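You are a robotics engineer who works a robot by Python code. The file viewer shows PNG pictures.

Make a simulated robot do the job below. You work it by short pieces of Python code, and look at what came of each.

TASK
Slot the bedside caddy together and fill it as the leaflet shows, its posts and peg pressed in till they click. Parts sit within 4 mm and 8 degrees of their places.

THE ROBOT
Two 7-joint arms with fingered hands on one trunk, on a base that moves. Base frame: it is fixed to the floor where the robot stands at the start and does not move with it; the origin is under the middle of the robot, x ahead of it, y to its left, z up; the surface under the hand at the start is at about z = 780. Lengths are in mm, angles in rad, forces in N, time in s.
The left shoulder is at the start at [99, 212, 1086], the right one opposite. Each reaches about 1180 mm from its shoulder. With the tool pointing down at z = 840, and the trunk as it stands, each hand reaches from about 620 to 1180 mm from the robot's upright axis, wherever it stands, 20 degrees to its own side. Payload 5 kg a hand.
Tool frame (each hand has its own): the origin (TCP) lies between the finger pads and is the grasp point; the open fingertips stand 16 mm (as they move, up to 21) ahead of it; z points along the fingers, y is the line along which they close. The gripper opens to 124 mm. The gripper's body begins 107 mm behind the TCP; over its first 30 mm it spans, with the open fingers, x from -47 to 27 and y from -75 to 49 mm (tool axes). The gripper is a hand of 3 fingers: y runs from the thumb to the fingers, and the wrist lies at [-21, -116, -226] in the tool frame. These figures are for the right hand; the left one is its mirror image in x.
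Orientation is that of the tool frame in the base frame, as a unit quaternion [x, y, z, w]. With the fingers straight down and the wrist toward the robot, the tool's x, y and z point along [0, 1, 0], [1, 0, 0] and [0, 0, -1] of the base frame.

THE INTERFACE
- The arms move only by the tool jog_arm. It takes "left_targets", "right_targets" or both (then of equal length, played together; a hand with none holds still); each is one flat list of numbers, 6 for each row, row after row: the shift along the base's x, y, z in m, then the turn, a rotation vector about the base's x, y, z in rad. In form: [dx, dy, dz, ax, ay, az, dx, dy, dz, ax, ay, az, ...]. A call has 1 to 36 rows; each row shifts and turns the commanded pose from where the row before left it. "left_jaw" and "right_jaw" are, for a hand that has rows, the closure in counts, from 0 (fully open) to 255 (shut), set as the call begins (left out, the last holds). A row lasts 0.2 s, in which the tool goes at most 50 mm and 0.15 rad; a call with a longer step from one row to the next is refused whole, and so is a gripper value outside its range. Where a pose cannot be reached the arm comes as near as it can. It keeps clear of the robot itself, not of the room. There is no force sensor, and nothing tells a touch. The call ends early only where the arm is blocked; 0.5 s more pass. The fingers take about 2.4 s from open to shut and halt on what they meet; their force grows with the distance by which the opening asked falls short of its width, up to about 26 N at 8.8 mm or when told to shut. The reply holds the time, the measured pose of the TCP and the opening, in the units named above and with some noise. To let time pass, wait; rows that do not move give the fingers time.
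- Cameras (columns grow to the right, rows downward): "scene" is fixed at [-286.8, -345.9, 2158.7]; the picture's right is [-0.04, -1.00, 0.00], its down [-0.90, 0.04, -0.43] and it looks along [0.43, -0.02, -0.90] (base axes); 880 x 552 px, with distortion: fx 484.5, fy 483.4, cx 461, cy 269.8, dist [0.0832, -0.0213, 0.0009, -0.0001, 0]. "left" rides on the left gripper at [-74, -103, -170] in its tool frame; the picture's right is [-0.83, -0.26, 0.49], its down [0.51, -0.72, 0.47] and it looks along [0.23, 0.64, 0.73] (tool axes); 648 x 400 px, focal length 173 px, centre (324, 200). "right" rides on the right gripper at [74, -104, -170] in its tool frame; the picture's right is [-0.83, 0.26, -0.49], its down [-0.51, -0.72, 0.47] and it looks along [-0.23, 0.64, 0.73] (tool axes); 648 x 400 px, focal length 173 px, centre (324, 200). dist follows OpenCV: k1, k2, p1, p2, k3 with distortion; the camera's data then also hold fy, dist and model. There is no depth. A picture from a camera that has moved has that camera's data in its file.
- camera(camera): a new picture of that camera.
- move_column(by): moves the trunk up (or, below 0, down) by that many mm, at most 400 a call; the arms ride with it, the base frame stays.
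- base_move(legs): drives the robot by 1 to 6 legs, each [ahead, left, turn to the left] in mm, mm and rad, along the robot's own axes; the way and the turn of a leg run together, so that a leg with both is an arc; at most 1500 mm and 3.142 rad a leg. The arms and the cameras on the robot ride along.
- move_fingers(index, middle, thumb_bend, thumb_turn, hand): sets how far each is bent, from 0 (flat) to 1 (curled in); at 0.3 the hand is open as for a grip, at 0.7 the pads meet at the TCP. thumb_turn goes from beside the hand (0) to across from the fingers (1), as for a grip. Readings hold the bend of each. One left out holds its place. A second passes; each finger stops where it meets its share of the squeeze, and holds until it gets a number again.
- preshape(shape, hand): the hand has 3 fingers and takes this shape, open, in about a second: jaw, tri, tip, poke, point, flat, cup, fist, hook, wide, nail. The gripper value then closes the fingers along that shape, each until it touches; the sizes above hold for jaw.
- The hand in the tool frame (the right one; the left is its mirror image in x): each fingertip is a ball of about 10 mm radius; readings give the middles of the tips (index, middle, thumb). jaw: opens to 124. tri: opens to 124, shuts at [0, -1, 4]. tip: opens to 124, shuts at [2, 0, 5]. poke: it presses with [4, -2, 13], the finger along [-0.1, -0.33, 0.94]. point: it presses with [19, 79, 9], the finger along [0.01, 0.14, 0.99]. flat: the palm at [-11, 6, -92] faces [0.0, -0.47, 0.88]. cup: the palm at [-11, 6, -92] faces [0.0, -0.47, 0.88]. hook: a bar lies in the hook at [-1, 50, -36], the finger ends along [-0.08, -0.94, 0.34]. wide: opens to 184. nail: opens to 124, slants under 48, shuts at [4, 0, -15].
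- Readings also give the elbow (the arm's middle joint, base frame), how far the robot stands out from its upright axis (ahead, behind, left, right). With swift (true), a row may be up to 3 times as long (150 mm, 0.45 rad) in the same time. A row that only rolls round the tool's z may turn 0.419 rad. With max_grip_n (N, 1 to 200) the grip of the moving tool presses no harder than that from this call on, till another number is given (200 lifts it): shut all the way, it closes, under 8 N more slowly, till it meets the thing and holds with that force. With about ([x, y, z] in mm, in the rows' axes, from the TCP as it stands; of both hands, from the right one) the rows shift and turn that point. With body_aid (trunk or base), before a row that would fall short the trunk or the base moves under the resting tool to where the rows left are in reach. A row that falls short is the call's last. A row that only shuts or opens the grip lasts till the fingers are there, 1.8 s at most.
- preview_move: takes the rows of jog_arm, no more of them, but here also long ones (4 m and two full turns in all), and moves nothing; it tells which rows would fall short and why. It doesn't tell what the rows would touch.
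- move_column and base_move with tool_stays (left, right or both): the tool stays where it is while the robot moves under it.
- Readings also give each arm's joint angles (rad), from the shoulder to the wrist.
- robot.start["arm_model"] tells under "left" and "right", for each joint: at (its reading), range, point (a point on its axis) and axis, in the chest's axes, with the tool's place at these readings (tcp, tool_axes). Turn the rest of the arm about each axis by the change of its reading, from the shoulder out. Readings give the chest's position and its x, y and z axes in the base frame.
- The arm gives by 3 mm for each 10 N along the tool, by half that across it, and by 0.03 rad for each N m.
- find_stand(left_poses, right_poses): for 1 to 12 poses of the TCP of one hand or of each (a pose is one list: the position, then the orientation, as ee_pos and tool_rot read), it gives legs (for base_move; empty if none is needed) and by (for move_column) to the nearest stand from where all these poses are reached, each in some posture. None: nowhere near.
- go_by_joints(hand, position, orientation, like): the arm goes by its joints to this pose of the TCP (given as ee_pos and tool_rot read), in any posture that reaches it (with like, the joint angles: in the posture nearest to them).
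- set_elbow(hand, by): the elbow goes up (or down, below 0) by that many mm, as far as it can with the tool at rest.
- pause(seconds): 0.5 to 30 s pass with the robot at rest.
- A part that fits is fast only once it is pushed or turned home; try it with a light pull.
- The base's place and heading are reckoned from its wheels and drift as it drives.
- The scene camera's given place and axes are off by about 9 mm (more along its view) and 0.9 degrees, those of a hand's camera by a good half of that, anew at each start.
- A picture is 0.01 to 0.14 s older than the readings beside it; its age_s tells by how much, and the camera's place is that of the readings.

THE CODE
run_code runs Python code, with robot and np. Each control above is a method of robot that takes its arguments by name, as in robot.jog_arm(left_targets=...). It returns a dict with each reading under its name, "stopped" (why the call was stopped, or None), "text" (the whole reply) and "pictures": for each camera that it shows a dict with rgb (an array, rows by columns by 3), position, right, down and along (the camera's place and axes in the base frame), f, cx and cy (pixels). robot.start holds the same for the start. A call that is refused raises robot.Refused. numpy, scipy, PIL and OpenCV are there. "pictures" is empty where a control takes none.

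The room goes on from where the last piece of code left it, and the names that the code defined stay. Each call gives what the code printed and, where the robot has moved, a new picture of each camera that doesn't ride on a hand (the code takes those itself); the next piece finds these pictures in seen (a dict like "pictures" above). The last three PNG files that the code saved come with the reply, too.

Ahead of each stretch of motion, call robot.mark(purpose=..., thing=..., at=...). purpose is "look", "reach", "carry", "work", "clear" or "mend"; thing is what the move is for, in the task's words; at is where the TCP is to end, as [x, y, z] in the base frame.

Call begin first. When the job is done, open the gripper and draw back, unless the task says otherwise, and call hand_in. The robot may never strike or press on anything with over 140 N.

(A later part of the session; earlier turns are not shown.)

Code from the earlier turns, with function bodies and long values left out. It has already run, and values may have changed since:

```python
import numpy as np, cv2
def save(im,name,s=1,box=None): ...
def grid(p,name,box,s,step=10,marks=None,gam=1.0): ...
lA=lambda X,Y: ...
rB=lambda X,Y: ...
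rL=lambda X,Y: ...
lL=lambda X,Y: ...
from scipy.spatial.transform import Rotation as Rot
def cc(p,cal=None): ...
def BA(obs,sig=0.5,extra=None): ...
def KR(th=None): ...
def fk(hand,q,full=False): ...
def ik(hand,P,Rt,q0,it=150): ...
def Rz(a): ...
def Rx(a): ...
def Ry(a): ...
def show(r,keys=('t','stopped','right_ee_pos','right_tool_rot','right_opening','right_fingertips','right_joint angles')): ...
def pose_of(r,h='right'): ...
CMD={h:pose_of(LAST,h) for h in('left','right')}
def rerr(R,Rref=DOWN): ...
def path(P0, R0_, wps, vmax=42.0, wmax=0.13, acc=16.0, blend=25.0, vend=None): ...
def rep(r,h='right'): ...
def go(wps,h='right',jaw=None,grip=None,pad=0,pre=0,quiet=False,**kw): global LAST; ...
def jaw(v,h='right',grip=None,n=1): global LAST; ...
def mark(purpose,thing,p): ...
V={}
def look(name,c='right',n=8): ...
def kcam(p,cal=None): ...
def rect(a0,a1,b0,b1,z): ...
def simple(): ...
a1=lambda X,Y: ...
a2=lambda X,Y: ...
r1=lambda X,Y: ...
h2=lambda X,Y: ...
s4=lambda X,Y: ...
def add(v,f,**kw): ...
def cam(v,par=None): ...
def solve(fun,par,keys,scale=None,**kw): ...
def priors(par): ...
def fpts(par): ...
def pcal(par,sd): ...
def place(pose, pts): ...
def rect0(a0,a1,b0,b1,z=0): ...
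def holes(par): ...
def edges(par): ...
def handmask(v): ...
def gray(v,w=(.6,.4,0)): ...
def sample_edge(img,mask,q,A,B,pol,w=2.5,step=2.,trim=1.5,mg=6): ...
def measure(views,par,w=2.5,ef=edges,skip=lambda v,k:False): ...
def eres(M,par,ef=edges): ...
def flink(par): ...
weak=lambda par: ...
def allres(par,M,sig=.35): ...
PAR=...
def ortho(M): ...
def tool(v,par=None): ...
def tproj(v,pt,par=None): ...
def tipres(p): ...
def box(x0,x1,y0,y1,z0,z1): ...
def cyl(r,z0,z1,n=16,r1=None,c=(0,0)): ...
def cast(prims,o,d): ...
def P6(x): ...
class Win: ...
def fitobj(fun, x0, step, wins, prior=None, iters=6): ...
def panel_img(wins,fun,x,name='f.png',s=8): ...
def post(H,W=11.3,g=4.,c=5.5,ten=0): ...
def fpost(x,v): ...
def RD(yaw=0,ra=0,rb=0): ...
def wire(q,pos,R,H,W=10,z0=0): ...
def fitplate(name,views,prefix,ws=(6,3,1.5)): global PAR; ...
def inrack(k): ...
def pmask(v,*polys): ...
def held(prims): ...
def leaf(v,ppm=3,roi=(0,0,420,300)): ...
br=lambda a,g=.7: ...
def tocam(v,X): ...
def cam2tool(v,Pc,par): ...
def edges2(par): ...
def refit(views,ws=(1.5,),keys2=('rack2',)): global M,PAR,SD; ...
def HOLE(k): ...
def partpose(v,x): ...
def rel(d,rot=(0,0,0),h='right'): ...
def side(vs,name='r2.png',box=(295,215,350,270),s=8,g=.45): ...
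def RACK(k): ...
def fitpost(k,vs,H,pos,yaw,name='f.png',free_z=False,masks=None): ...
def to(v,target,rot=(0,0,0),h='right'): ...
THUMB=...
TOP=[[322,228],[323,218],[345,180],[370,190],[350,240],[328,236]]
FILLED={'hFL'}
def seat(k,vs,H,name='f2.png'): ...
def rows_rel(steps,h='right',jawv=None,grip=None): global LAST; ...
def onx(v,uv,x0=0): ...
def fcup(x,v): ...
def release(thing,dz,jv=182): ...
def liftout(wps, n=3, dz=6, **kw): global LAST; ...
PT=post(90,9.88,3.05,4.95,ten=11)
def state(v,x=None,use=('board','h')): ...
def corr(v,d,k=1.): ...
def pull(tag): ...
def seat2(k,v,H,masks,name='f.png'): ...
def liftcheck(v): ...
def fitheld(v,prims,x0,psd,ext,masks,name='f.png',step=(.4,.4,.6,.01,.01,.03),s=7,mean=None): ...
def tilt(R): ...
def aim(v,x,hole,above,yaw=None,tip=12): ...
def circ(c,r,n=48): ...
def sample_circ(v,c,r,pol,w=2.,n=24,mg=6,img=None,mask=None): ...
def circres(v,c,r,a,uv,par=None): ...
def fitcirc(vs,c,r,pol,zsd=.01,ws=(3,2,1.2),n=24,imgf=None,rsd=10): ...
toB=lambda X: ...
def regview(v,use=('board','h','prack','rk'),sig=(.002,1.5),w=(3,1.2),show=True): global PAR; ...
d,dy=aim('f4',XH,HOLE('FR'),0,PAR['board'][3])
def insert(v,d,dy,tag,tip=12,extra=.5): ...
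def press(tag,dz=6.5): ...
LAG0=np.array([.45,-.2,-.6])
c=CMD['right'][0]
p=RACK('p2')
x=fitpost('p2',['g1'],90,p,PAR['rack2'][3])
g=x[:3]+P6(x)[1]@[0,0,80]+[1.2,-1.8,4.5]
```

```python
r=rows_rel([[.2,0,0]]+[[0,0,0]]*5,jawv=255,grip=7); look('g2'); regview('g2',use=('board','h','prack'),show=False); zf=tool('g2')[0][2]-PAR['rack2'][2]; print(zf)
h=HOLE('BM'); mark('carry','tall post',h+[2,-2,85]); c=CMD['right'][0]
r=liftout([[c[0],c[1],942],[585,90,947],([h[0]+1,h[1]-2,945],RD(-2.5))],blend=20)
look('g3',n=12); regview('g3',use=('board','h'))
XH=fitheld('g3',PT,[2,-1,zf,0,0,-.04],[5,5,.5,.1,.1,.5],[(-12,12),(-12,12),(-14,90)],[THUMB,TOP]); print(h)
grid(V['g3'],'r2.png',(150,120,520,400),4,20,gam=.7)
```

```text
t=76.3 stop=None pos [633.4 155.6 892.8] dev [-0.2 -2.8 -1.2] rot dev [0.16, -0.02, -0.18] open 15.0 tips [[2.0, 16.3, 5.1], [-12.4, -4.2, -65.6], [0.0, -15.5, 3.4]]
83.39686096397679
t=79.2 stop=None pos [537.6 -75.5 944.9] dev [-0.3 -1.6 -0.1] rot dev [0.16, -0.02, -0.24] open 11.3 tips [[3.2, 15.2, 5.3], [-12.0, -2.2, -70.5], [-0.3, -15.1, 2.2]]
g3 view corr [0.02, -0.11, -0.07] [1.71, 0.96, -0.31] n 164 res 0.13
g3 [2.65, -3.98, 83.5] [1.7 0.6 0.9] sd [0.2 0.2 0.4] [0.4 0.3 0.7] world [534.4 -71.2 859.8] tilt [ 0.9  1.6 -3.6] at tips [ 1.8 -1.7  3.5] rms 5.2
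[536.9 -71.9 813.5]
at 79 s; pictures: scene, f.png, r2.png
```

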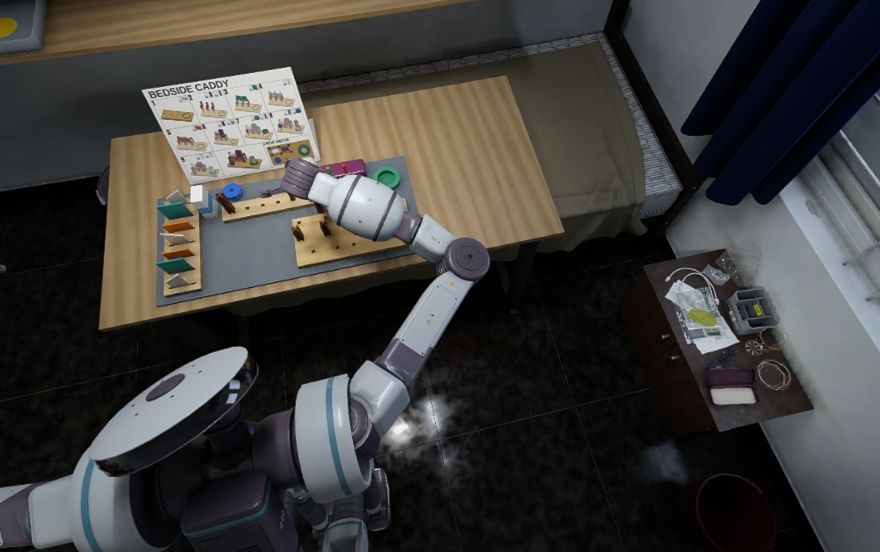

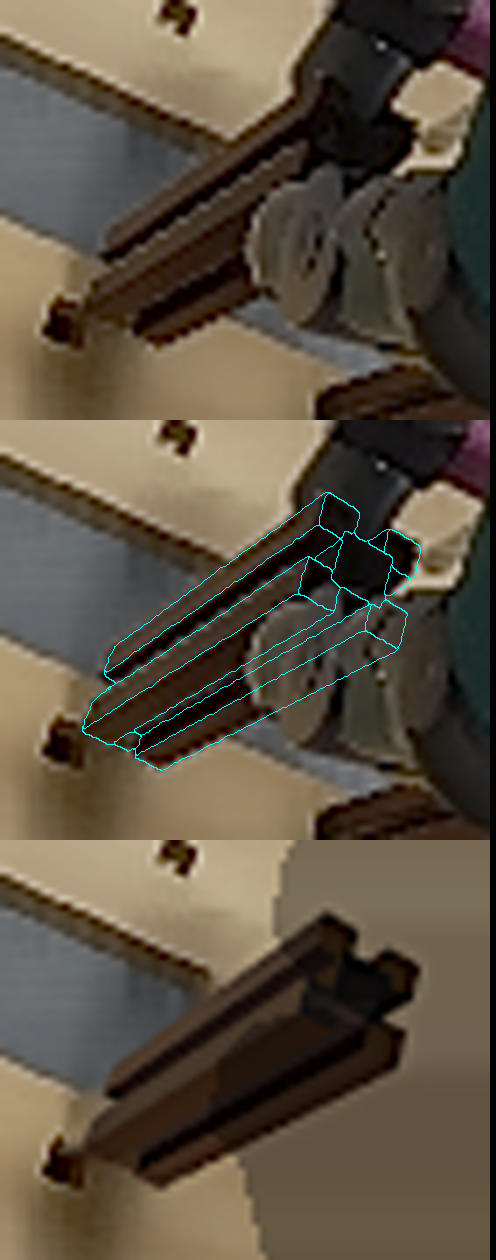

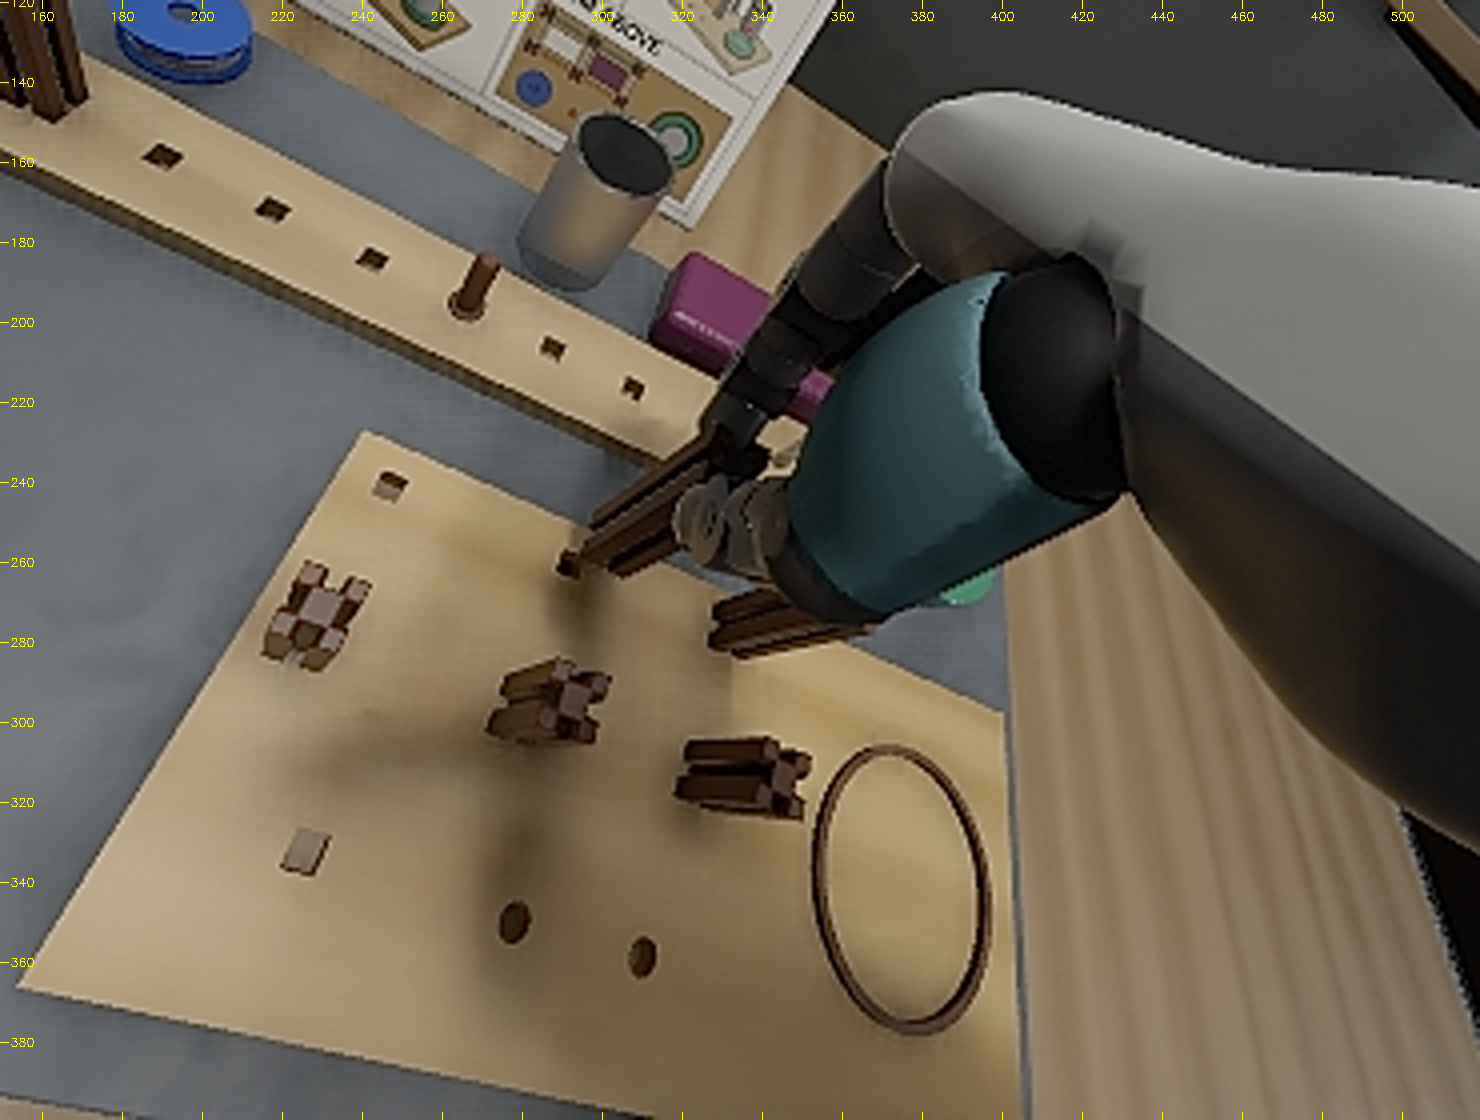

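```python
IDX=[[321,230],[323,218],[345,180],[370,190],[346,224],[339,230],[333,232],[326,232]]
THB=[[315,244],[320,238],[329,236],[334,239],[338,240],[346,238],[348,215],[360,200],[380,200],[380,290],[324,270],[321,256],[316,254]]
def post2(H,ten=0):
    # ribs flare at the top
    P_=[box(-4.7,4.7,-4.7,4.7,0,H)]
    for sx in(1,-1):
        for sy in(1,-1):
            N,o,i=box(*sorted((sx*3.05,sx*9.88)),*sorted((sy*3.05,sy*9.88)),0,H)
            k=1.6/6; N=np.r_[N,[[-sx,0,k],[0,-sy,k]]]; o=np.r_[o,-3.05+k*(H-6),-3.05+k*(H-6)]; P_.append((N,o,np.r_[i,6,7]))
    if ten: P_.append(box(-4.7,4.7,-4.7,4.7,-ten,0))
    return P_
PT=post2(90,11)
for v,z0 in(('e2',85.),('g3',zf)):
    x=fitheld(v,PT,[2,-1,z0,0,0,-.04],[5,5,3,.1,.1,.5],[(-12,12),(-12,12),(-14,90)],[THB,IDX],name=v+'.png')
```

```text
e2 [2.37, -0.32, 83.03] [ 1.3  0.1 -1.3] sd [0.2 0.3 0.6] [0.3 0.2 0.6] world [ 538.  -150.9  861.4] tilt [ 0.3  1.1 -1.6] at tips [2.2 1.4 3.5] rms 5.4
g3 [2.96, -4.29, 82.65] [1.5 0.5 0.5] sd [0.2 0.2 0.4] [0.2 0.2 0.5] world [534.1 -70.9 860.7] tilt [ 0.7  1.4 -3.3] at tips [ 2.3 -2.3  3.5] rms 5.2
at 79 s; pictures: e2.png, g3.png
```

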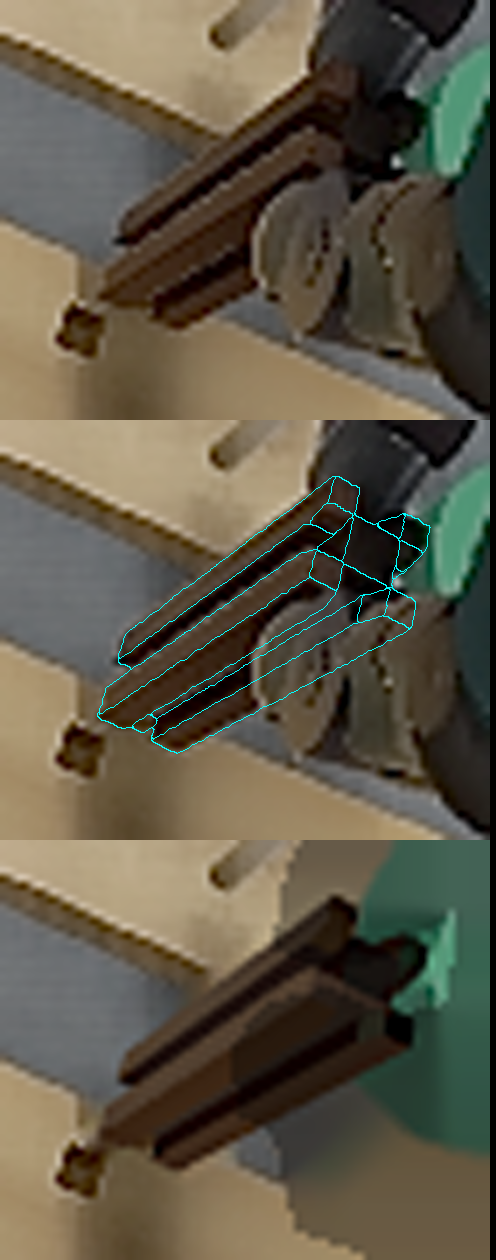

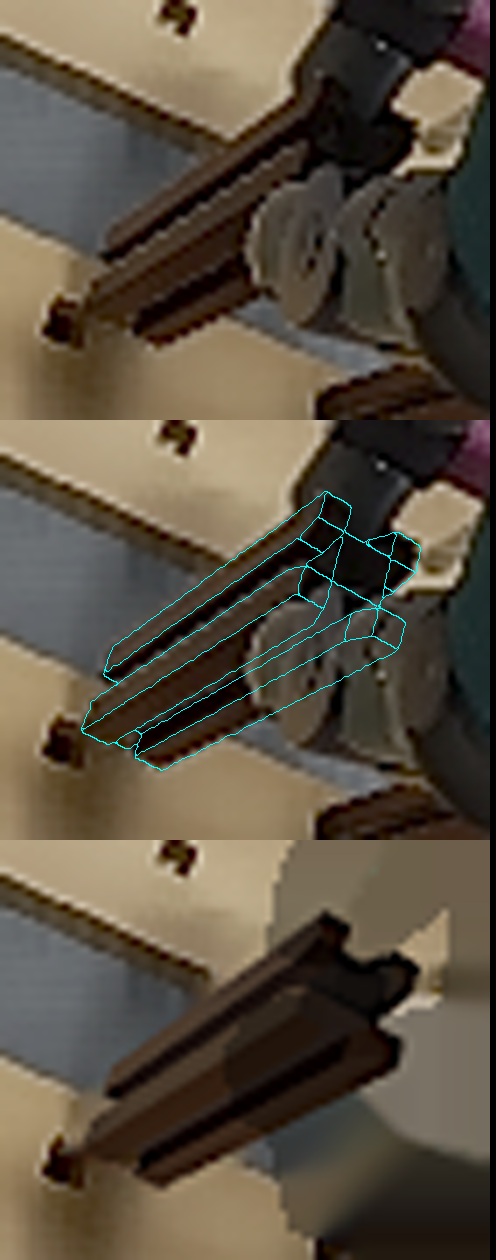

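```python
XH=fitheld('g3',PT,[2.4,-3.6,84.3,.02,0,0],[5,5,.1,.1,.1,.5],[(-12,12),(-12,12),(-14,90)],[THB,TOP],name=None)
def aim(v,x,hole,above,yaw=None,tip=12,kt=0,per=90):
    p,R=partpose(v,x); e=tilt(R); dy=0 if yaw is None else ((np.degrees(yaw)-e[2]+per/2)%per-per/2)
    rv=np.array([-kt*e[0],-kt*e[1],dy]); P_,Rt=tool(v); Q=Rot.from_rotvec(np.radians(rv)).as_matrix(); t=P_+Q@(p+R@[0,0,-tip]-P_)
    d=np.array(hole)+[0,0,above]-t; print('aim',d.round(2).tolist(),'turn',rv,'tilt',e[:2]); return d,rv
def insert(v,d,rv,tag,tip=12,extra=.5):
    rows_rel([[d[0],d[1],0,*rv],[0,0,(d[2]+1)/2],[0,0,(d[2]+1)/2],[0,0,-2],[0,0,-2]]+[[0,0,-(tip-3+extra)/3]]*3); state(tag+'i')
d,rv=aim('g3',XH,HOLE('BM'),4,PAR['board'][3],kt=.8)
r=go([rel(corr('g3',d),rv)],vmax=20,acc=10,vend=5,pad=1); state('g4'); d,rv=aim('g4',XH,HOLE('BM'),0,PAR['board'][3]); side(['g3','g4'],box=(288,215,350,270))
```

```text
g3 [2.46, -3.72, 84.3] [2.2 0.9 0.8] sd [0.2 0.2 0.1] [0.4 0.3 0.6] world [534.7 -71.4 859. ] tilt [ 1.2  2.1 -3.6] at tips [ 1.2 -0.7  3.6] rms 5.2
aim [0.02, 0.96, -29.47] turn [-0.9 -1.7  2.8] tilt [1.2 2.1]
t=80.4 stop=None pos [537.9 -74.6 912.6] dev [ 0.1 -1.5 -1.9] rot dev [0.1, 0.28, -0.39] open 11.3 tips [[3.2, 15.2, 5.3], [-12.0, -2.2, -70.5], [-0.3, -15.1, 2.2]]
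g4 tool [537.67, -73.69, 911.73] lag [-0.12, -0.59, -2.74] rot [-1.  -1.6 -0.1] part [536.24, -72.63, 827.33]
aim [0.82, 0.79, -1.86] turn [-0.   0.   0.2] tilt [-0.1  0.6]
at 80 s; pictures: scene, r2.png
```

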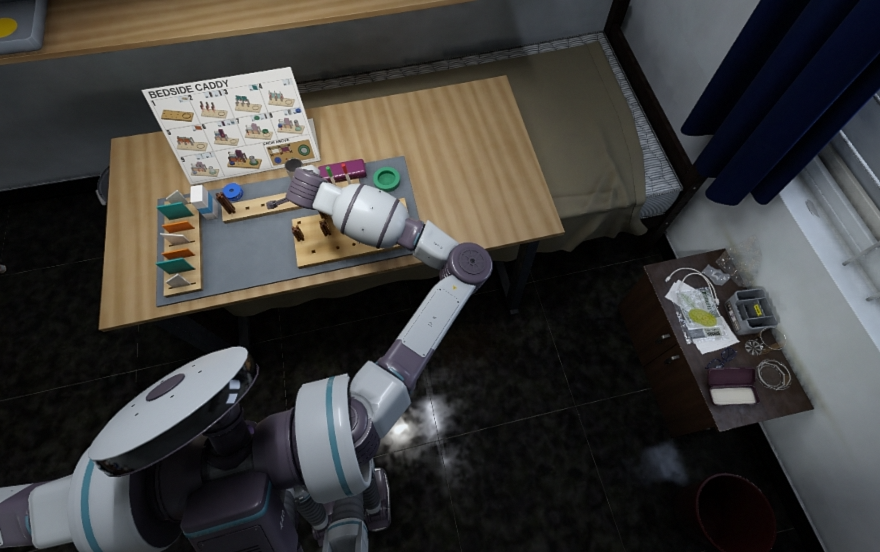

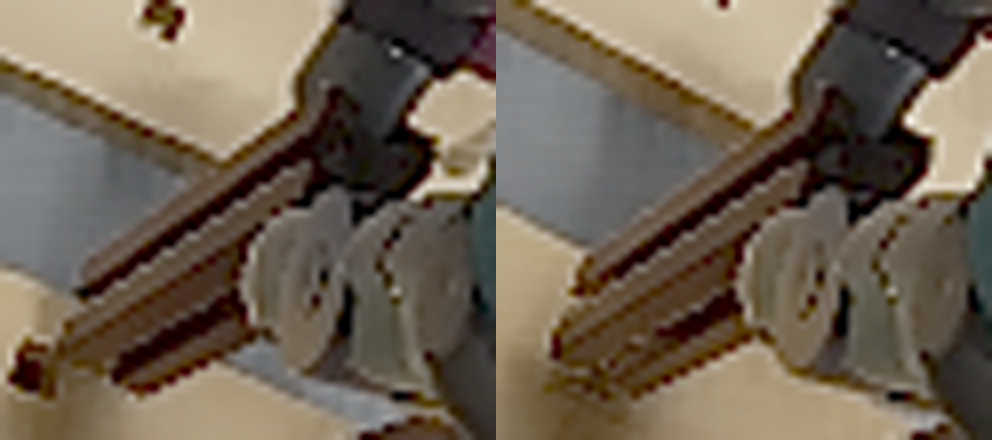

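```python
mark('work','tall post',HOLE('BM')+[2,-1,84])
insert('g4',d*[.75,.8,1],rv,'g5',extra=2); side(['g4','g5i'],box=(288,215,350,270)); seat2('BM','g5i',89.8,[THB,TOP])
```

```text
t=82.2 stop=None pos [537.3 -74.4 898.8] dev [-1.1 -1.9  0.2] rot dev [0.07, 0.13, 0.07] open 11.0 tips [[3.4, 13.7, 5.1], [-12.0, -2.2, -70.5], [-0.2, -14.2, 2.8]]
g5i tool [538.54, -73.34, 898.22] lag [0.14, -0.87, -0.39] rot [-0.9 -1.6  0.4] part [537.13, -72.29, 813.81]
BM foot - hole [0.03, -0.04, 0.07] rot [0.3 0.2 1.1] sd [0.16, 0.15, 0.56]
at 82 s; pictures: scene, r2.png, f.png
```

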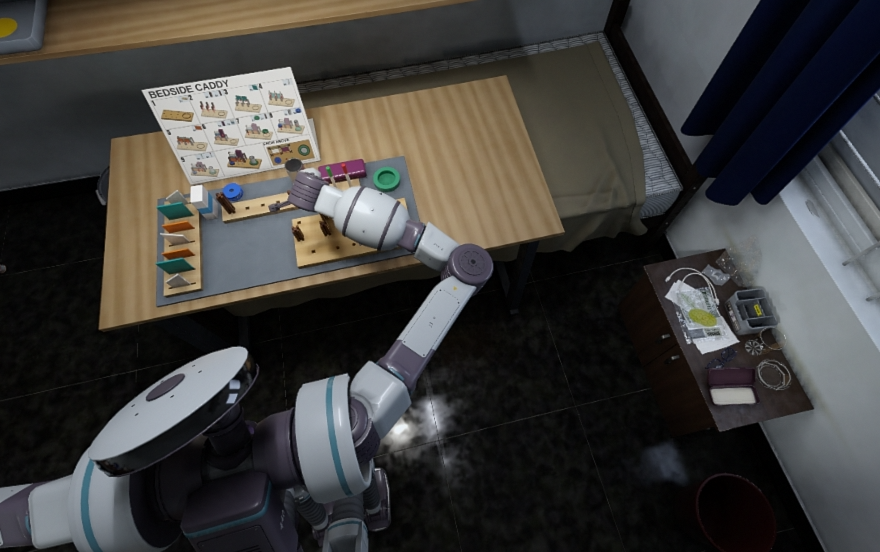

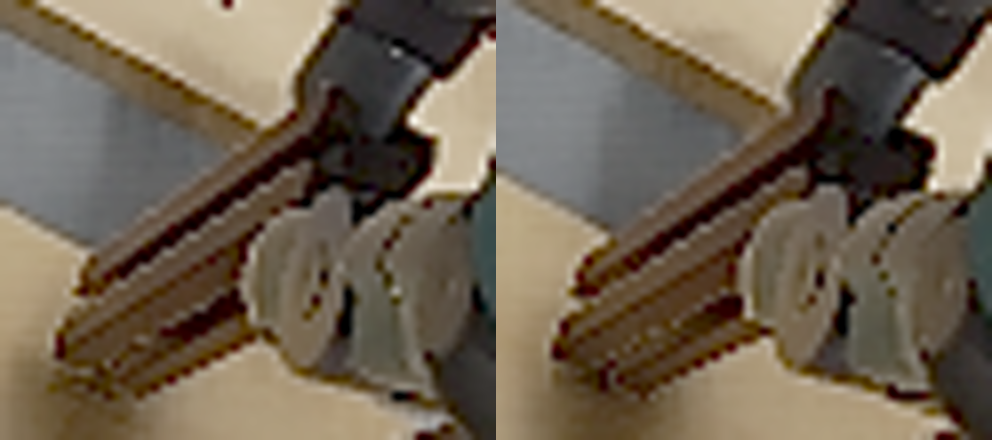

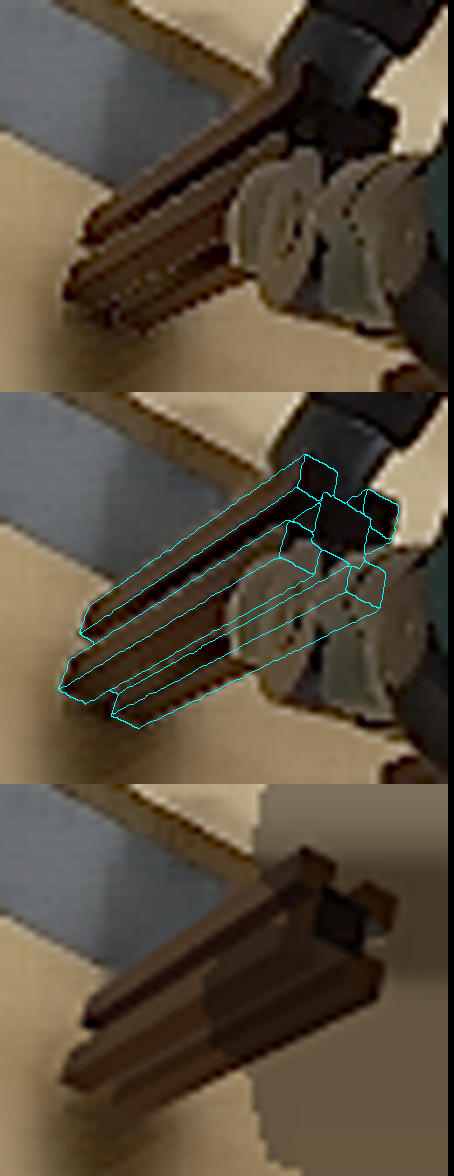

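```python
def press(tag,dz=7.,dy=0):
    rows_rel([[0,0,0,0,0,dy],[0,0,0]]+[[0,0,-dz/2]]*2+[[0,0,0]],jawv=255,grip=12); state(tag+'p')
press('g5',7,-1.2); pull('g5'); side(['g5i','g5p','g5q'],box=(288,215,350,270))
```

```text
t=83.7 stop=None pos [537.9 -74.  893.6] dev [-0.5 -1.6  2. ] rot dev [0.24, -0.06, -0.1] open 11.9 tips [[2.9, 13.7, 3.4], [-12.5, -3.0, -70.9], [1.0, -12.6, 2.8]]
g5p tool [537.97, -72.96, 893.21] lag [-0.43, -0.49, 1.6] rot [-0.9 -1.8 -0.9] part [536.87, -71.76, 808.8]
t=84.8 stop=None pos [539.4 -75.  893.6] dev [ 1.  -2.6 -2.7] rot dev [0.09, 0.11, -0.11] open 11.2 tips [[3.6, 13.3, 3.8], [-11.8, -2.0, -70.8], [0.6, -13.8, 3.3]]
g5q tool [538.37, -73.02, 893.86] lag [-0.03, -0.55, -2.44] rot [-1.  -1.5 -0.9] part [536.9, -71.92, 809.46]
at 85 s; pictures: scene, r2.png
```

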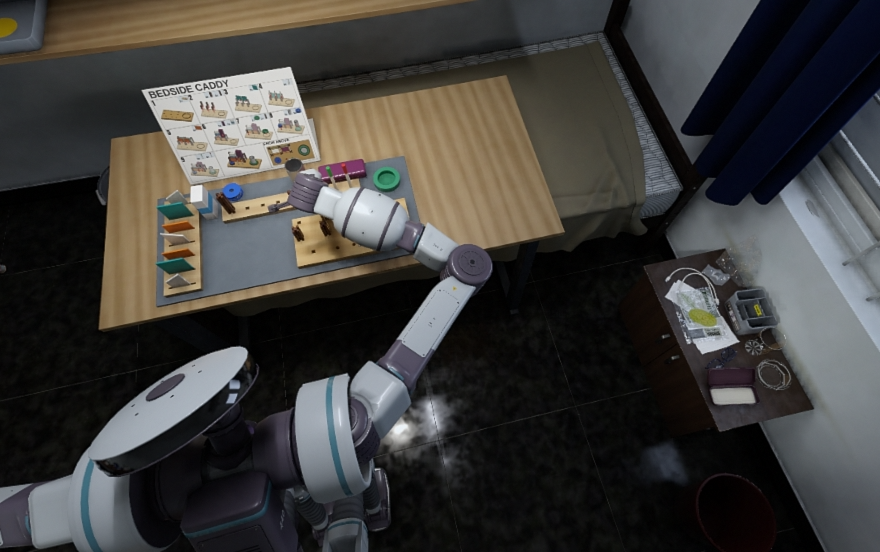

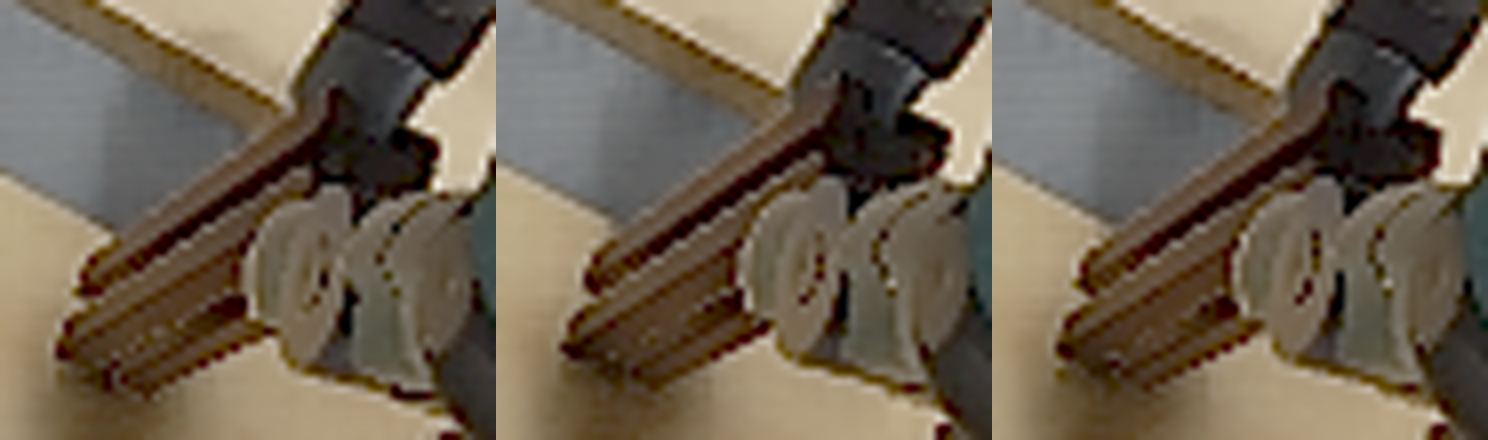

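```python
r=rows_rel([[0,0,1.5],[0,0,1.5],[0,0,0]]); state('g5r'); liftcheck('g5p'); liftcheck('g5q'); liftcheck('g5r'); seat2('BM','g5r',89.8,[THB,TOP]); side(['g5p','g5q','g5r'],box=(288,215,350,270))
```

```text
t=85.5 stop=None pos [539.  -73.8 896.2] dev [ 0.6 -1.4 -3.1] rot dev [0.18, 0.19, -0.1] open 10.6 tips [[3.6, 13.3, 3.8], [-11.8, -2.0, -70.8], [0.6, -13.8, 3.3]]
g5r tool [538.91, -72.86, 894.75] lag [0.51, -0.39, -4.55] rot [-0.9 -1.2 -0.9] part [537.04, -71.75, 810.36]
board seems raised by [-0.53, -1.9, 0.64]
board seems raised by [-0.85, -1.98, 1.38]
board seems raised by [-0.64, -1.82, 1.43]
BM foot - hole [-0.03, -0.0, -1.04] rot [0.2 0.5 0.5] sd [0.16, 0.14, 0.46]
at 86 s; pictures: scene, f.png, r2.png
```

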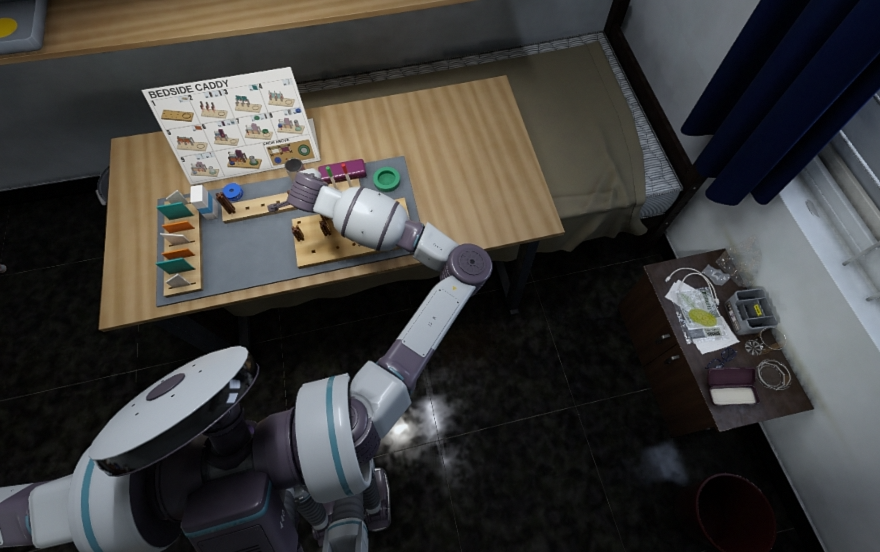

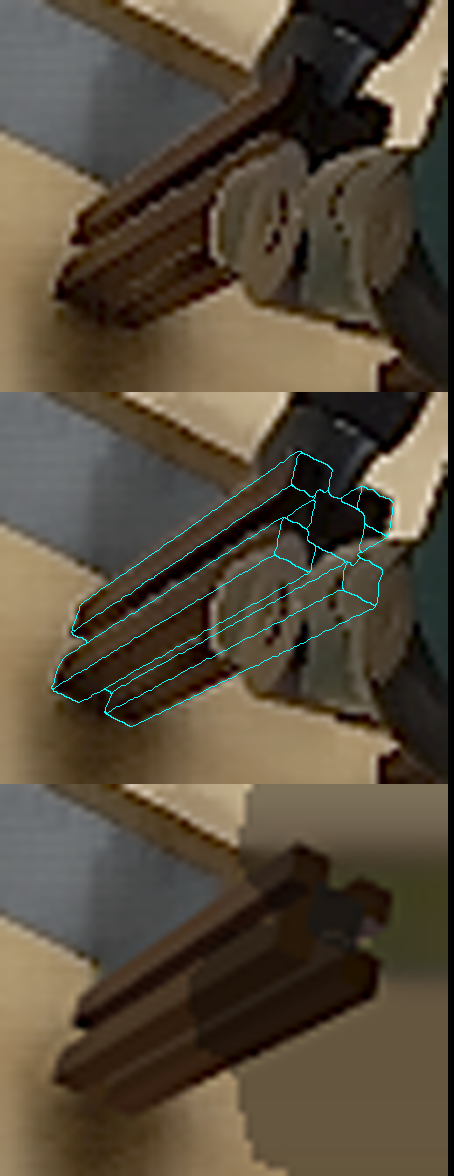

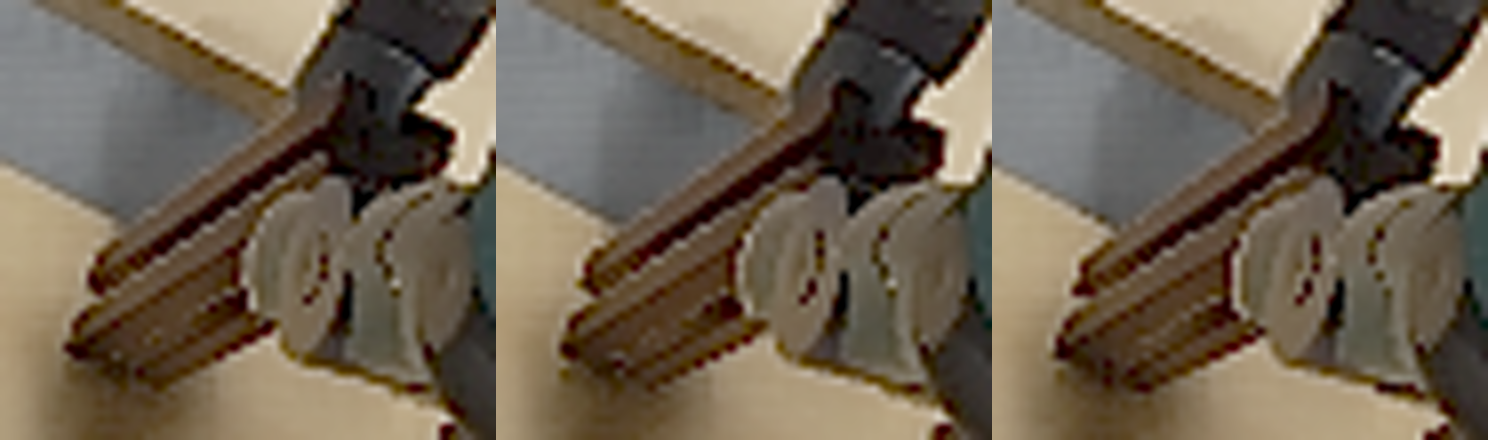

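```python
FILLED.add('hBM'); release('tall post',-4)
p=RACK('p1'); g=p+[1.2,-1.8,84.5]; print(p); mark('reach','tall post',g); c=CMD['right'][0]
r=go([[c[0],c[1],935],([g[0]-8,g[1]-20,935],RD(-1.5)),[g[0],g[1],925],g-[.3,-1.5,-1.5]],blend=22,vend=8,pad=1); state('h1',use=('board','h','prack'))
fitplate('rack2',['h1'],'rk',ws=(3,1.5)); p=RACK('p1')
x=fitpost('p1',['h1'],90,p,PAR['rack2'][3]); g=x[:3]+P6(x)[1]@[0,0,80]+[1.2,-1.8,4.5]; e=g-tool('h1')[0]; print(e); save(V['h1'],'r.png',2)
```

```text
t=86.6 stop=None pos [537.7 -73.1 894.9] dev [-0.7 -0.6 -0.4] rot dev [0.17, 0.02, -0.27] open 26.9 tips [[1.5, 22.1, 4.2], [-12.4, -2.4, -67.8], [-0.5, -23.7, 2.5]]
[632.3 206.3 808.9]
t=89.7 stop=None pos [631.9 203.6 892.3] dev [-1.3 -2.4 -2.6] rot dev [0.11, 0.23, 0.07] open 37.3 tips [[1.3, 27.7, 4.6], [-12.3, -4.1, -57.1], [0.1, -27.9, 2.3]]
h1 tool [632.56, 204.08, 892.5] lag [-0.66, -1.95, -2.41] rot [ 0.2  0.1 -1.4] part [628.78, 206.9, 808.22]
rack2 [632.846, 19.244, 808.917, 0.003] {'h1': np.float64(0.12)}
p1 foot [632.34, 205.8, 808.92] rot [-0.  -0.2 -0.2] top [632.09, 205.82, 898.92] sd [0.18, 0.19, 0.0]
[ 0.8 -0.1  0.9]
at 90 s; pictures: scene, f.png, r.png
```

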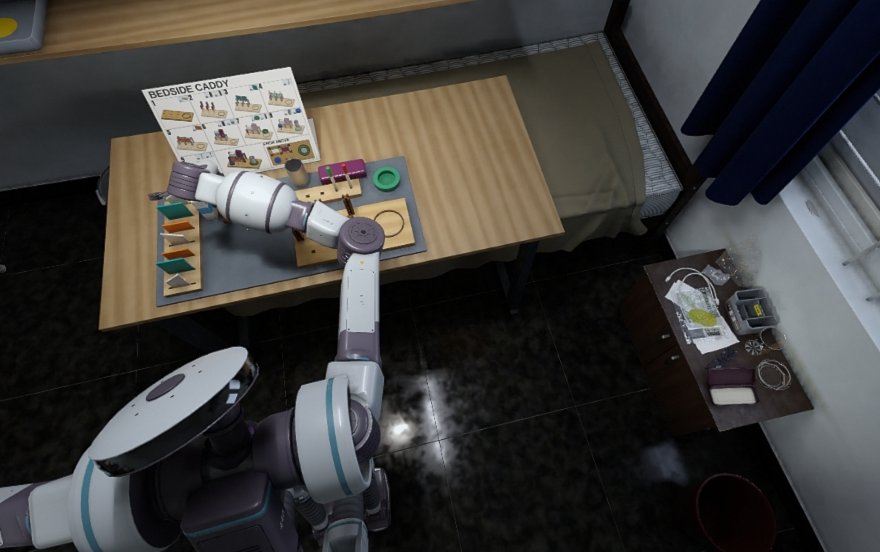

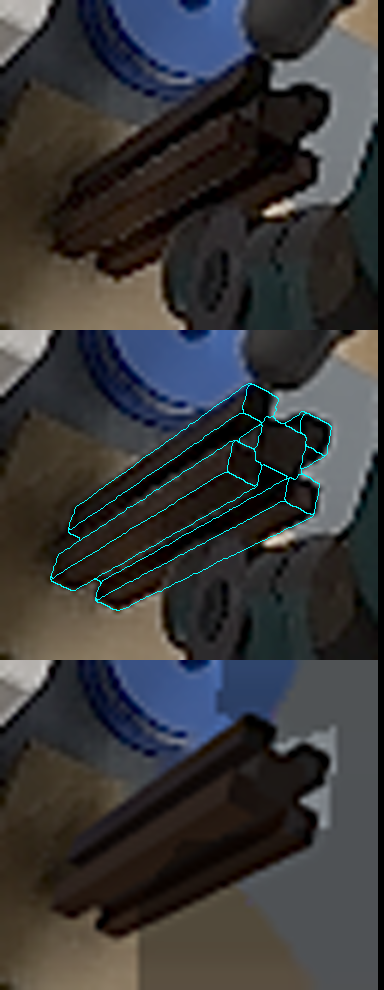

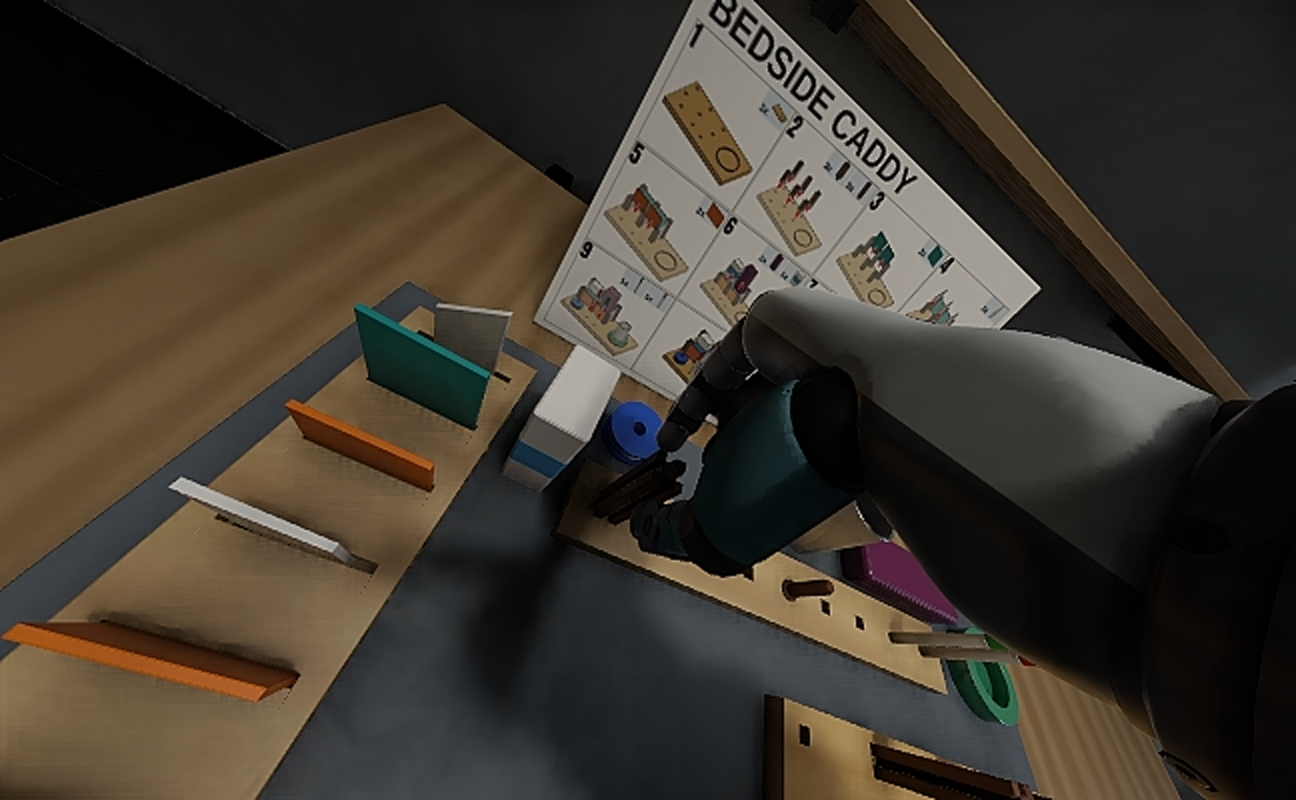

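```python
r=rows_rel([[.5,0,0]]+[[0,0,0]]*4,jawv=255,grip=7); look('h2'); regview('h2',use=('board','h','prack'),show=False); zf=tool('h2')[0][2]-PAR['rack2'][2]; print(zf)
h=HOLE('BL'); mark('carry','tall post',h+[2,-2,85]); c=CMD['right'][0]
r=liftout([[c[0],c[1],944],[590,130,950],([h[0]+1,h[1]-2,950],RD(-2))],blend=20)
look('h3',n=12); regview('h3',use=('board','h'))
XH=fitheld('h3',PT,[2,-1,zf+.3,0,0,-.04],[5,5,.4,.1,.1,.5],[(-12,12),(-12,12),(-14,90)],[THUMB,THB,TOP]); print(h)
```

```text
t=92.2 stop=None pos [633.  204.  892.7] dev [-0.7 -2.  -2.2] rot dev [0.25, 0.05, 0.07] open 17.7 tips [[3.1, 15.9, 5.4], [-13.2, -3.6, -70.0], [-0.7, -17.1, 3.4]]
84.18683258729061
t=95.0 stop=None pos [537.4   6.5 946.9] dev [-1.7 -1.3 -3.1] rot dev [-0.07, 0.09, 0.16] open 17.7 tips [[3.1, 15.9, 5.4], [-13.3, -2.6, -71.1], [-0.7, -17.1, 3.4]]
h3 view corr [-0.2, -0.09, -0.08] [0.35, 2.38, -0.64] n 117 res 0.12
h3 [2.09, -1.76, 84.57] [ 0.7  0.3 -2.7] sd [0.2 0.2 0.4] [0.4 0.4 0.7] world [536.1   9.4 861.9] tilt [0.2 0.7 0.9] at tips [ 1.7 -0.7  3.5] rms 5.0
[538.1   9.8 813.5]
at 95 s; pictures: scene, f.png
```

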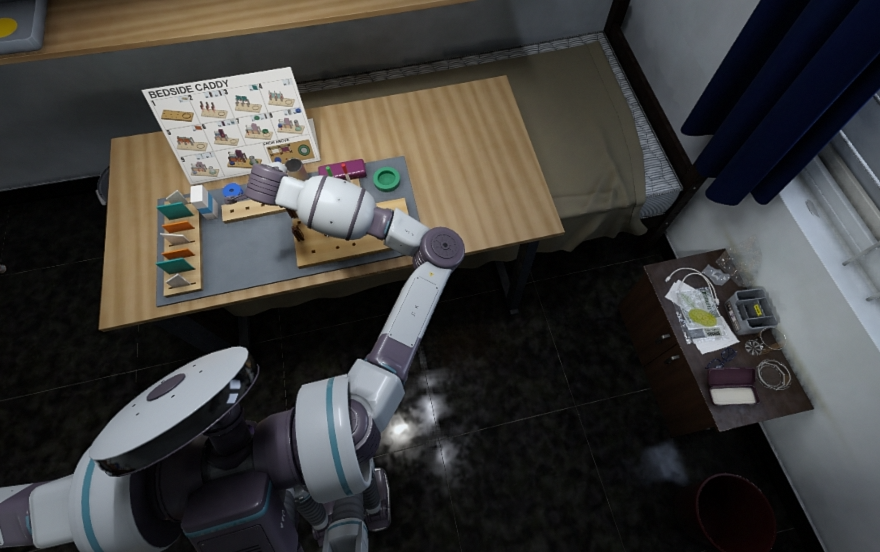

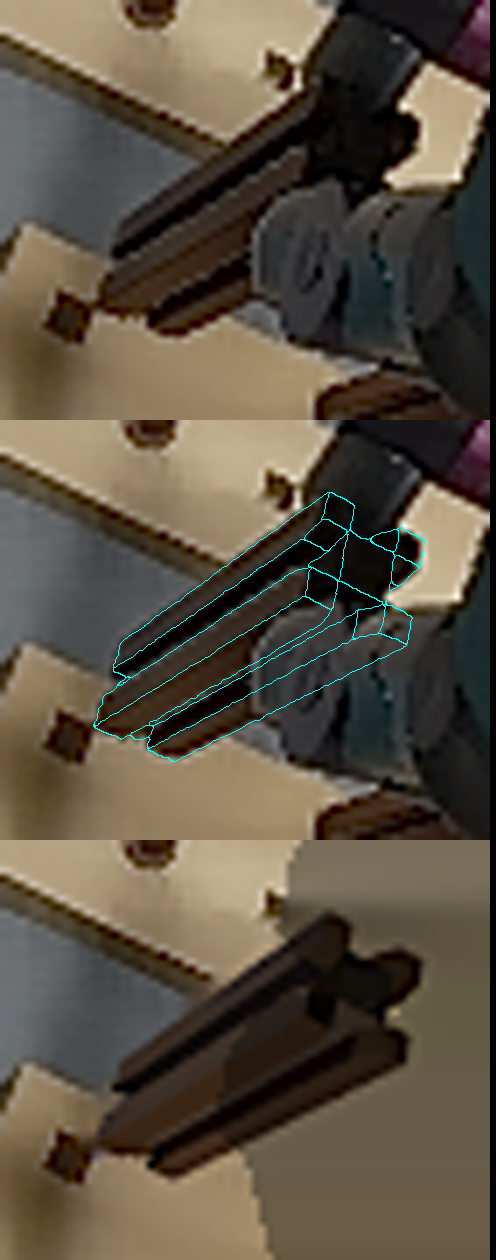

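```python
d,rv=aim('h3',XH,HOLE('BL'),4,PAR['board'][3],kt=.5)
r=go([rel(d+[-.4,0,0],rv)],vmax=20,acc=10,vend=5,pad=1); state('h4',use=('board','h','prack')); d,rv=aim('h4',XH,HOLE('BL'),0,PAR['board'][3])
if abs(d[:2]).max()<2.5 and d[2]<-1.5:
    mark('work','tall post',HOLE('BL')+[2,-2,84])
    insert('h4',d*[.8,.8,1],rv,'h5',extra=1); seat2('BL','h5i',89.8,[THB,THUMB,TOP]); side(['h3','h4','h5i'],box=(288,215,350,270))
```

```text
aim [1.5, 0.45, -32.41] turn [-0.1 -0.3 -1.6] tilt [0.2 0.7]
t=96.3 stop=None pos [540.8   6.8 916.5] dev [ 0.7 -1.4 -1.1] rot dev [-0.05, -0.06, -0.15] open 17.7 tips [[3.1, 15.9, 5.4], [-13.3, -2.6, -71.1], [-0.7, -17.1, 3.4]]
h4 tool [540.77, 7.54, 915.76] lag [0.62, -0.68, -1.84] rot [-0.2 -0.4 -3.9] part [539.79, 9.49, 831.17]
aim [-1.66, 0.26, -5.7] turn [0.  0.  0.4] tilt [0.2 0.3]
t=98.2 stop=None pos [538.4   5.7 898.9] dev [-0.4 -2.8  0. ] rot dev [-0.03, 0.1, -0.04] open 17.7 tips [[3.1, 15.9, 5.4], [-13.3, -2.6, -71.1], [-0.7, -17.1, 3.4]]
h5i tool [538.67, 7.09, 898.06] lag [-0.15, -1.34, -0.84] rot [-0.2 -0.4 -3.4] part [537.67, 9.0, 813.47]
BL foot - hole [-0.03, -0.01, -1.2] rot [ 0.5 -0.1 -2.3] sd [0.16, 0.15, 0.71]
at 98 s; pictures: scene, f.png, r2.png
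```

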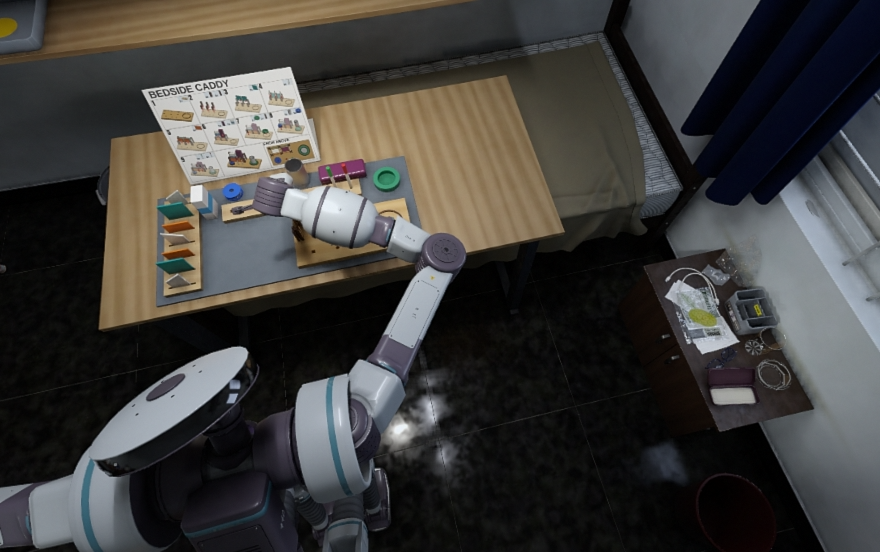

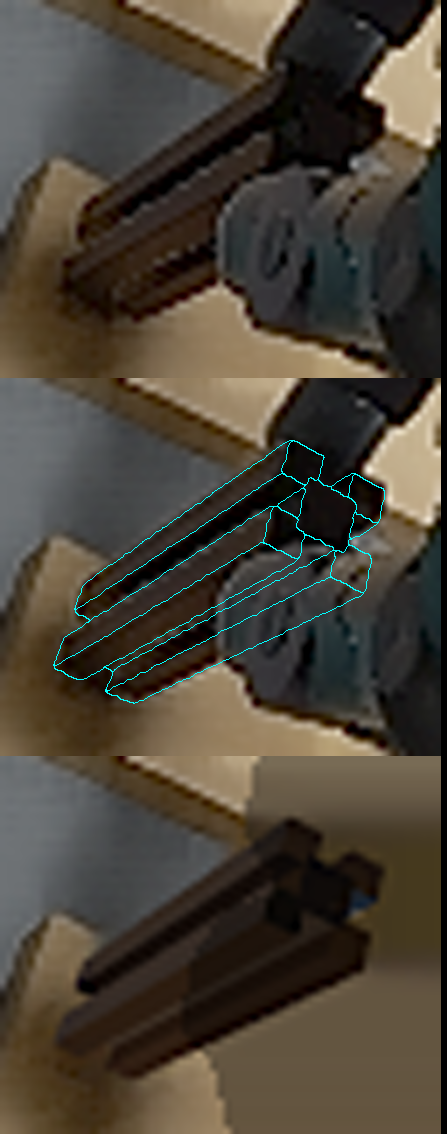

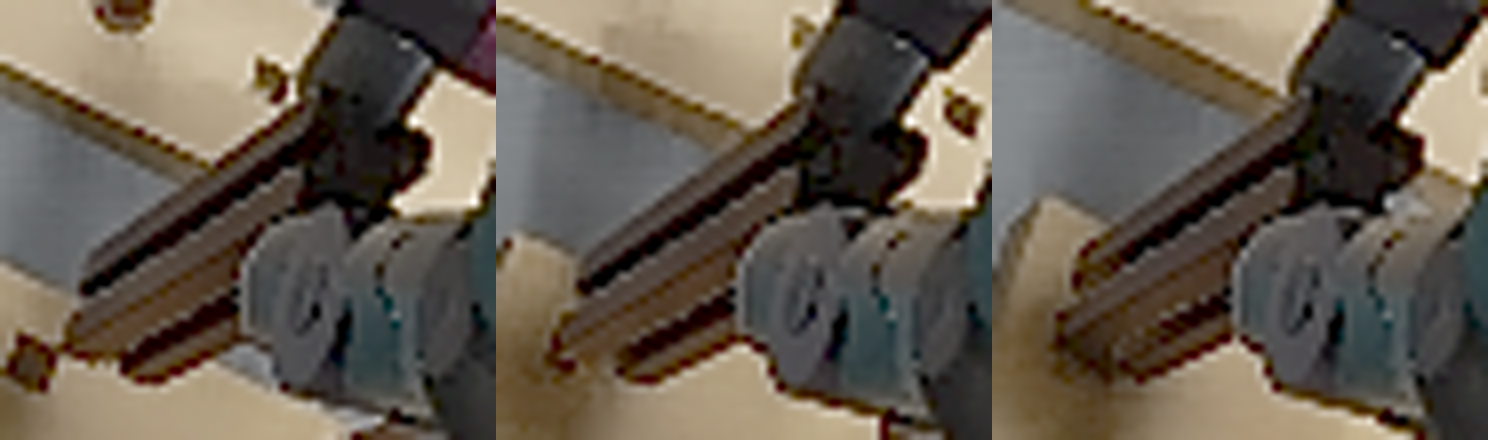

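```python
def pull(tag,more=4.5):
    lag=tool(tag+'p')[0][2]-CMD['right'][0][2]; up=lag+1+more
    rows_rel([[0,0,up/3]]*3+[[0,0,0]]); state(tag+'q')
press('h5',7.5); pull('h5'); seat2('BL','h5q',89.8,[THB,THUMB,TOP]); side(['h5i','h5p','h5q'],box=(288,215,350,270))
```

```text
t=99.3 stop=None pos [539.    6.5 895.4] dev [ 0.2 -2.   4. ] rot dev [-0.07, -0.22, -0.2] open 15.6 tips [[2.7, 14.6, 3.5], [-13.3, -2.6, -71.1], [1.3, -15.6, 3.0]]
h5p tool [539.16, 7.6, 895.01] lag [0.34, -0.83, 3.61] rot [-0.1 -0.7 -3.5] part [538.57, 9.6, 810.42]
t=100.2 stop=None pos [538.2   6.3 896.6] dev [-0.7 -2.1 -3.9] rot dev [-0.03, 0.1, -0.04] open 15.2 tips [[2.7, 14.6, 3.5], [-13.3, -2.6, -71.1], [1.3, -15.6, 3.0]]
h5q tool [540.22, 6.89, 896.58] lag [1.4, -1.54, -3.93] rot [-0.2 -0.5 -3.7] part [539.33, 8.76, 811.99]
BL foot - hole [0.09, 0.04, -1.75] rot [ 0.8  0.6 -1.2] sd [0.16, 0.16, 0.85]
at 100 s; pictures: scene, f.png, r2.png
```

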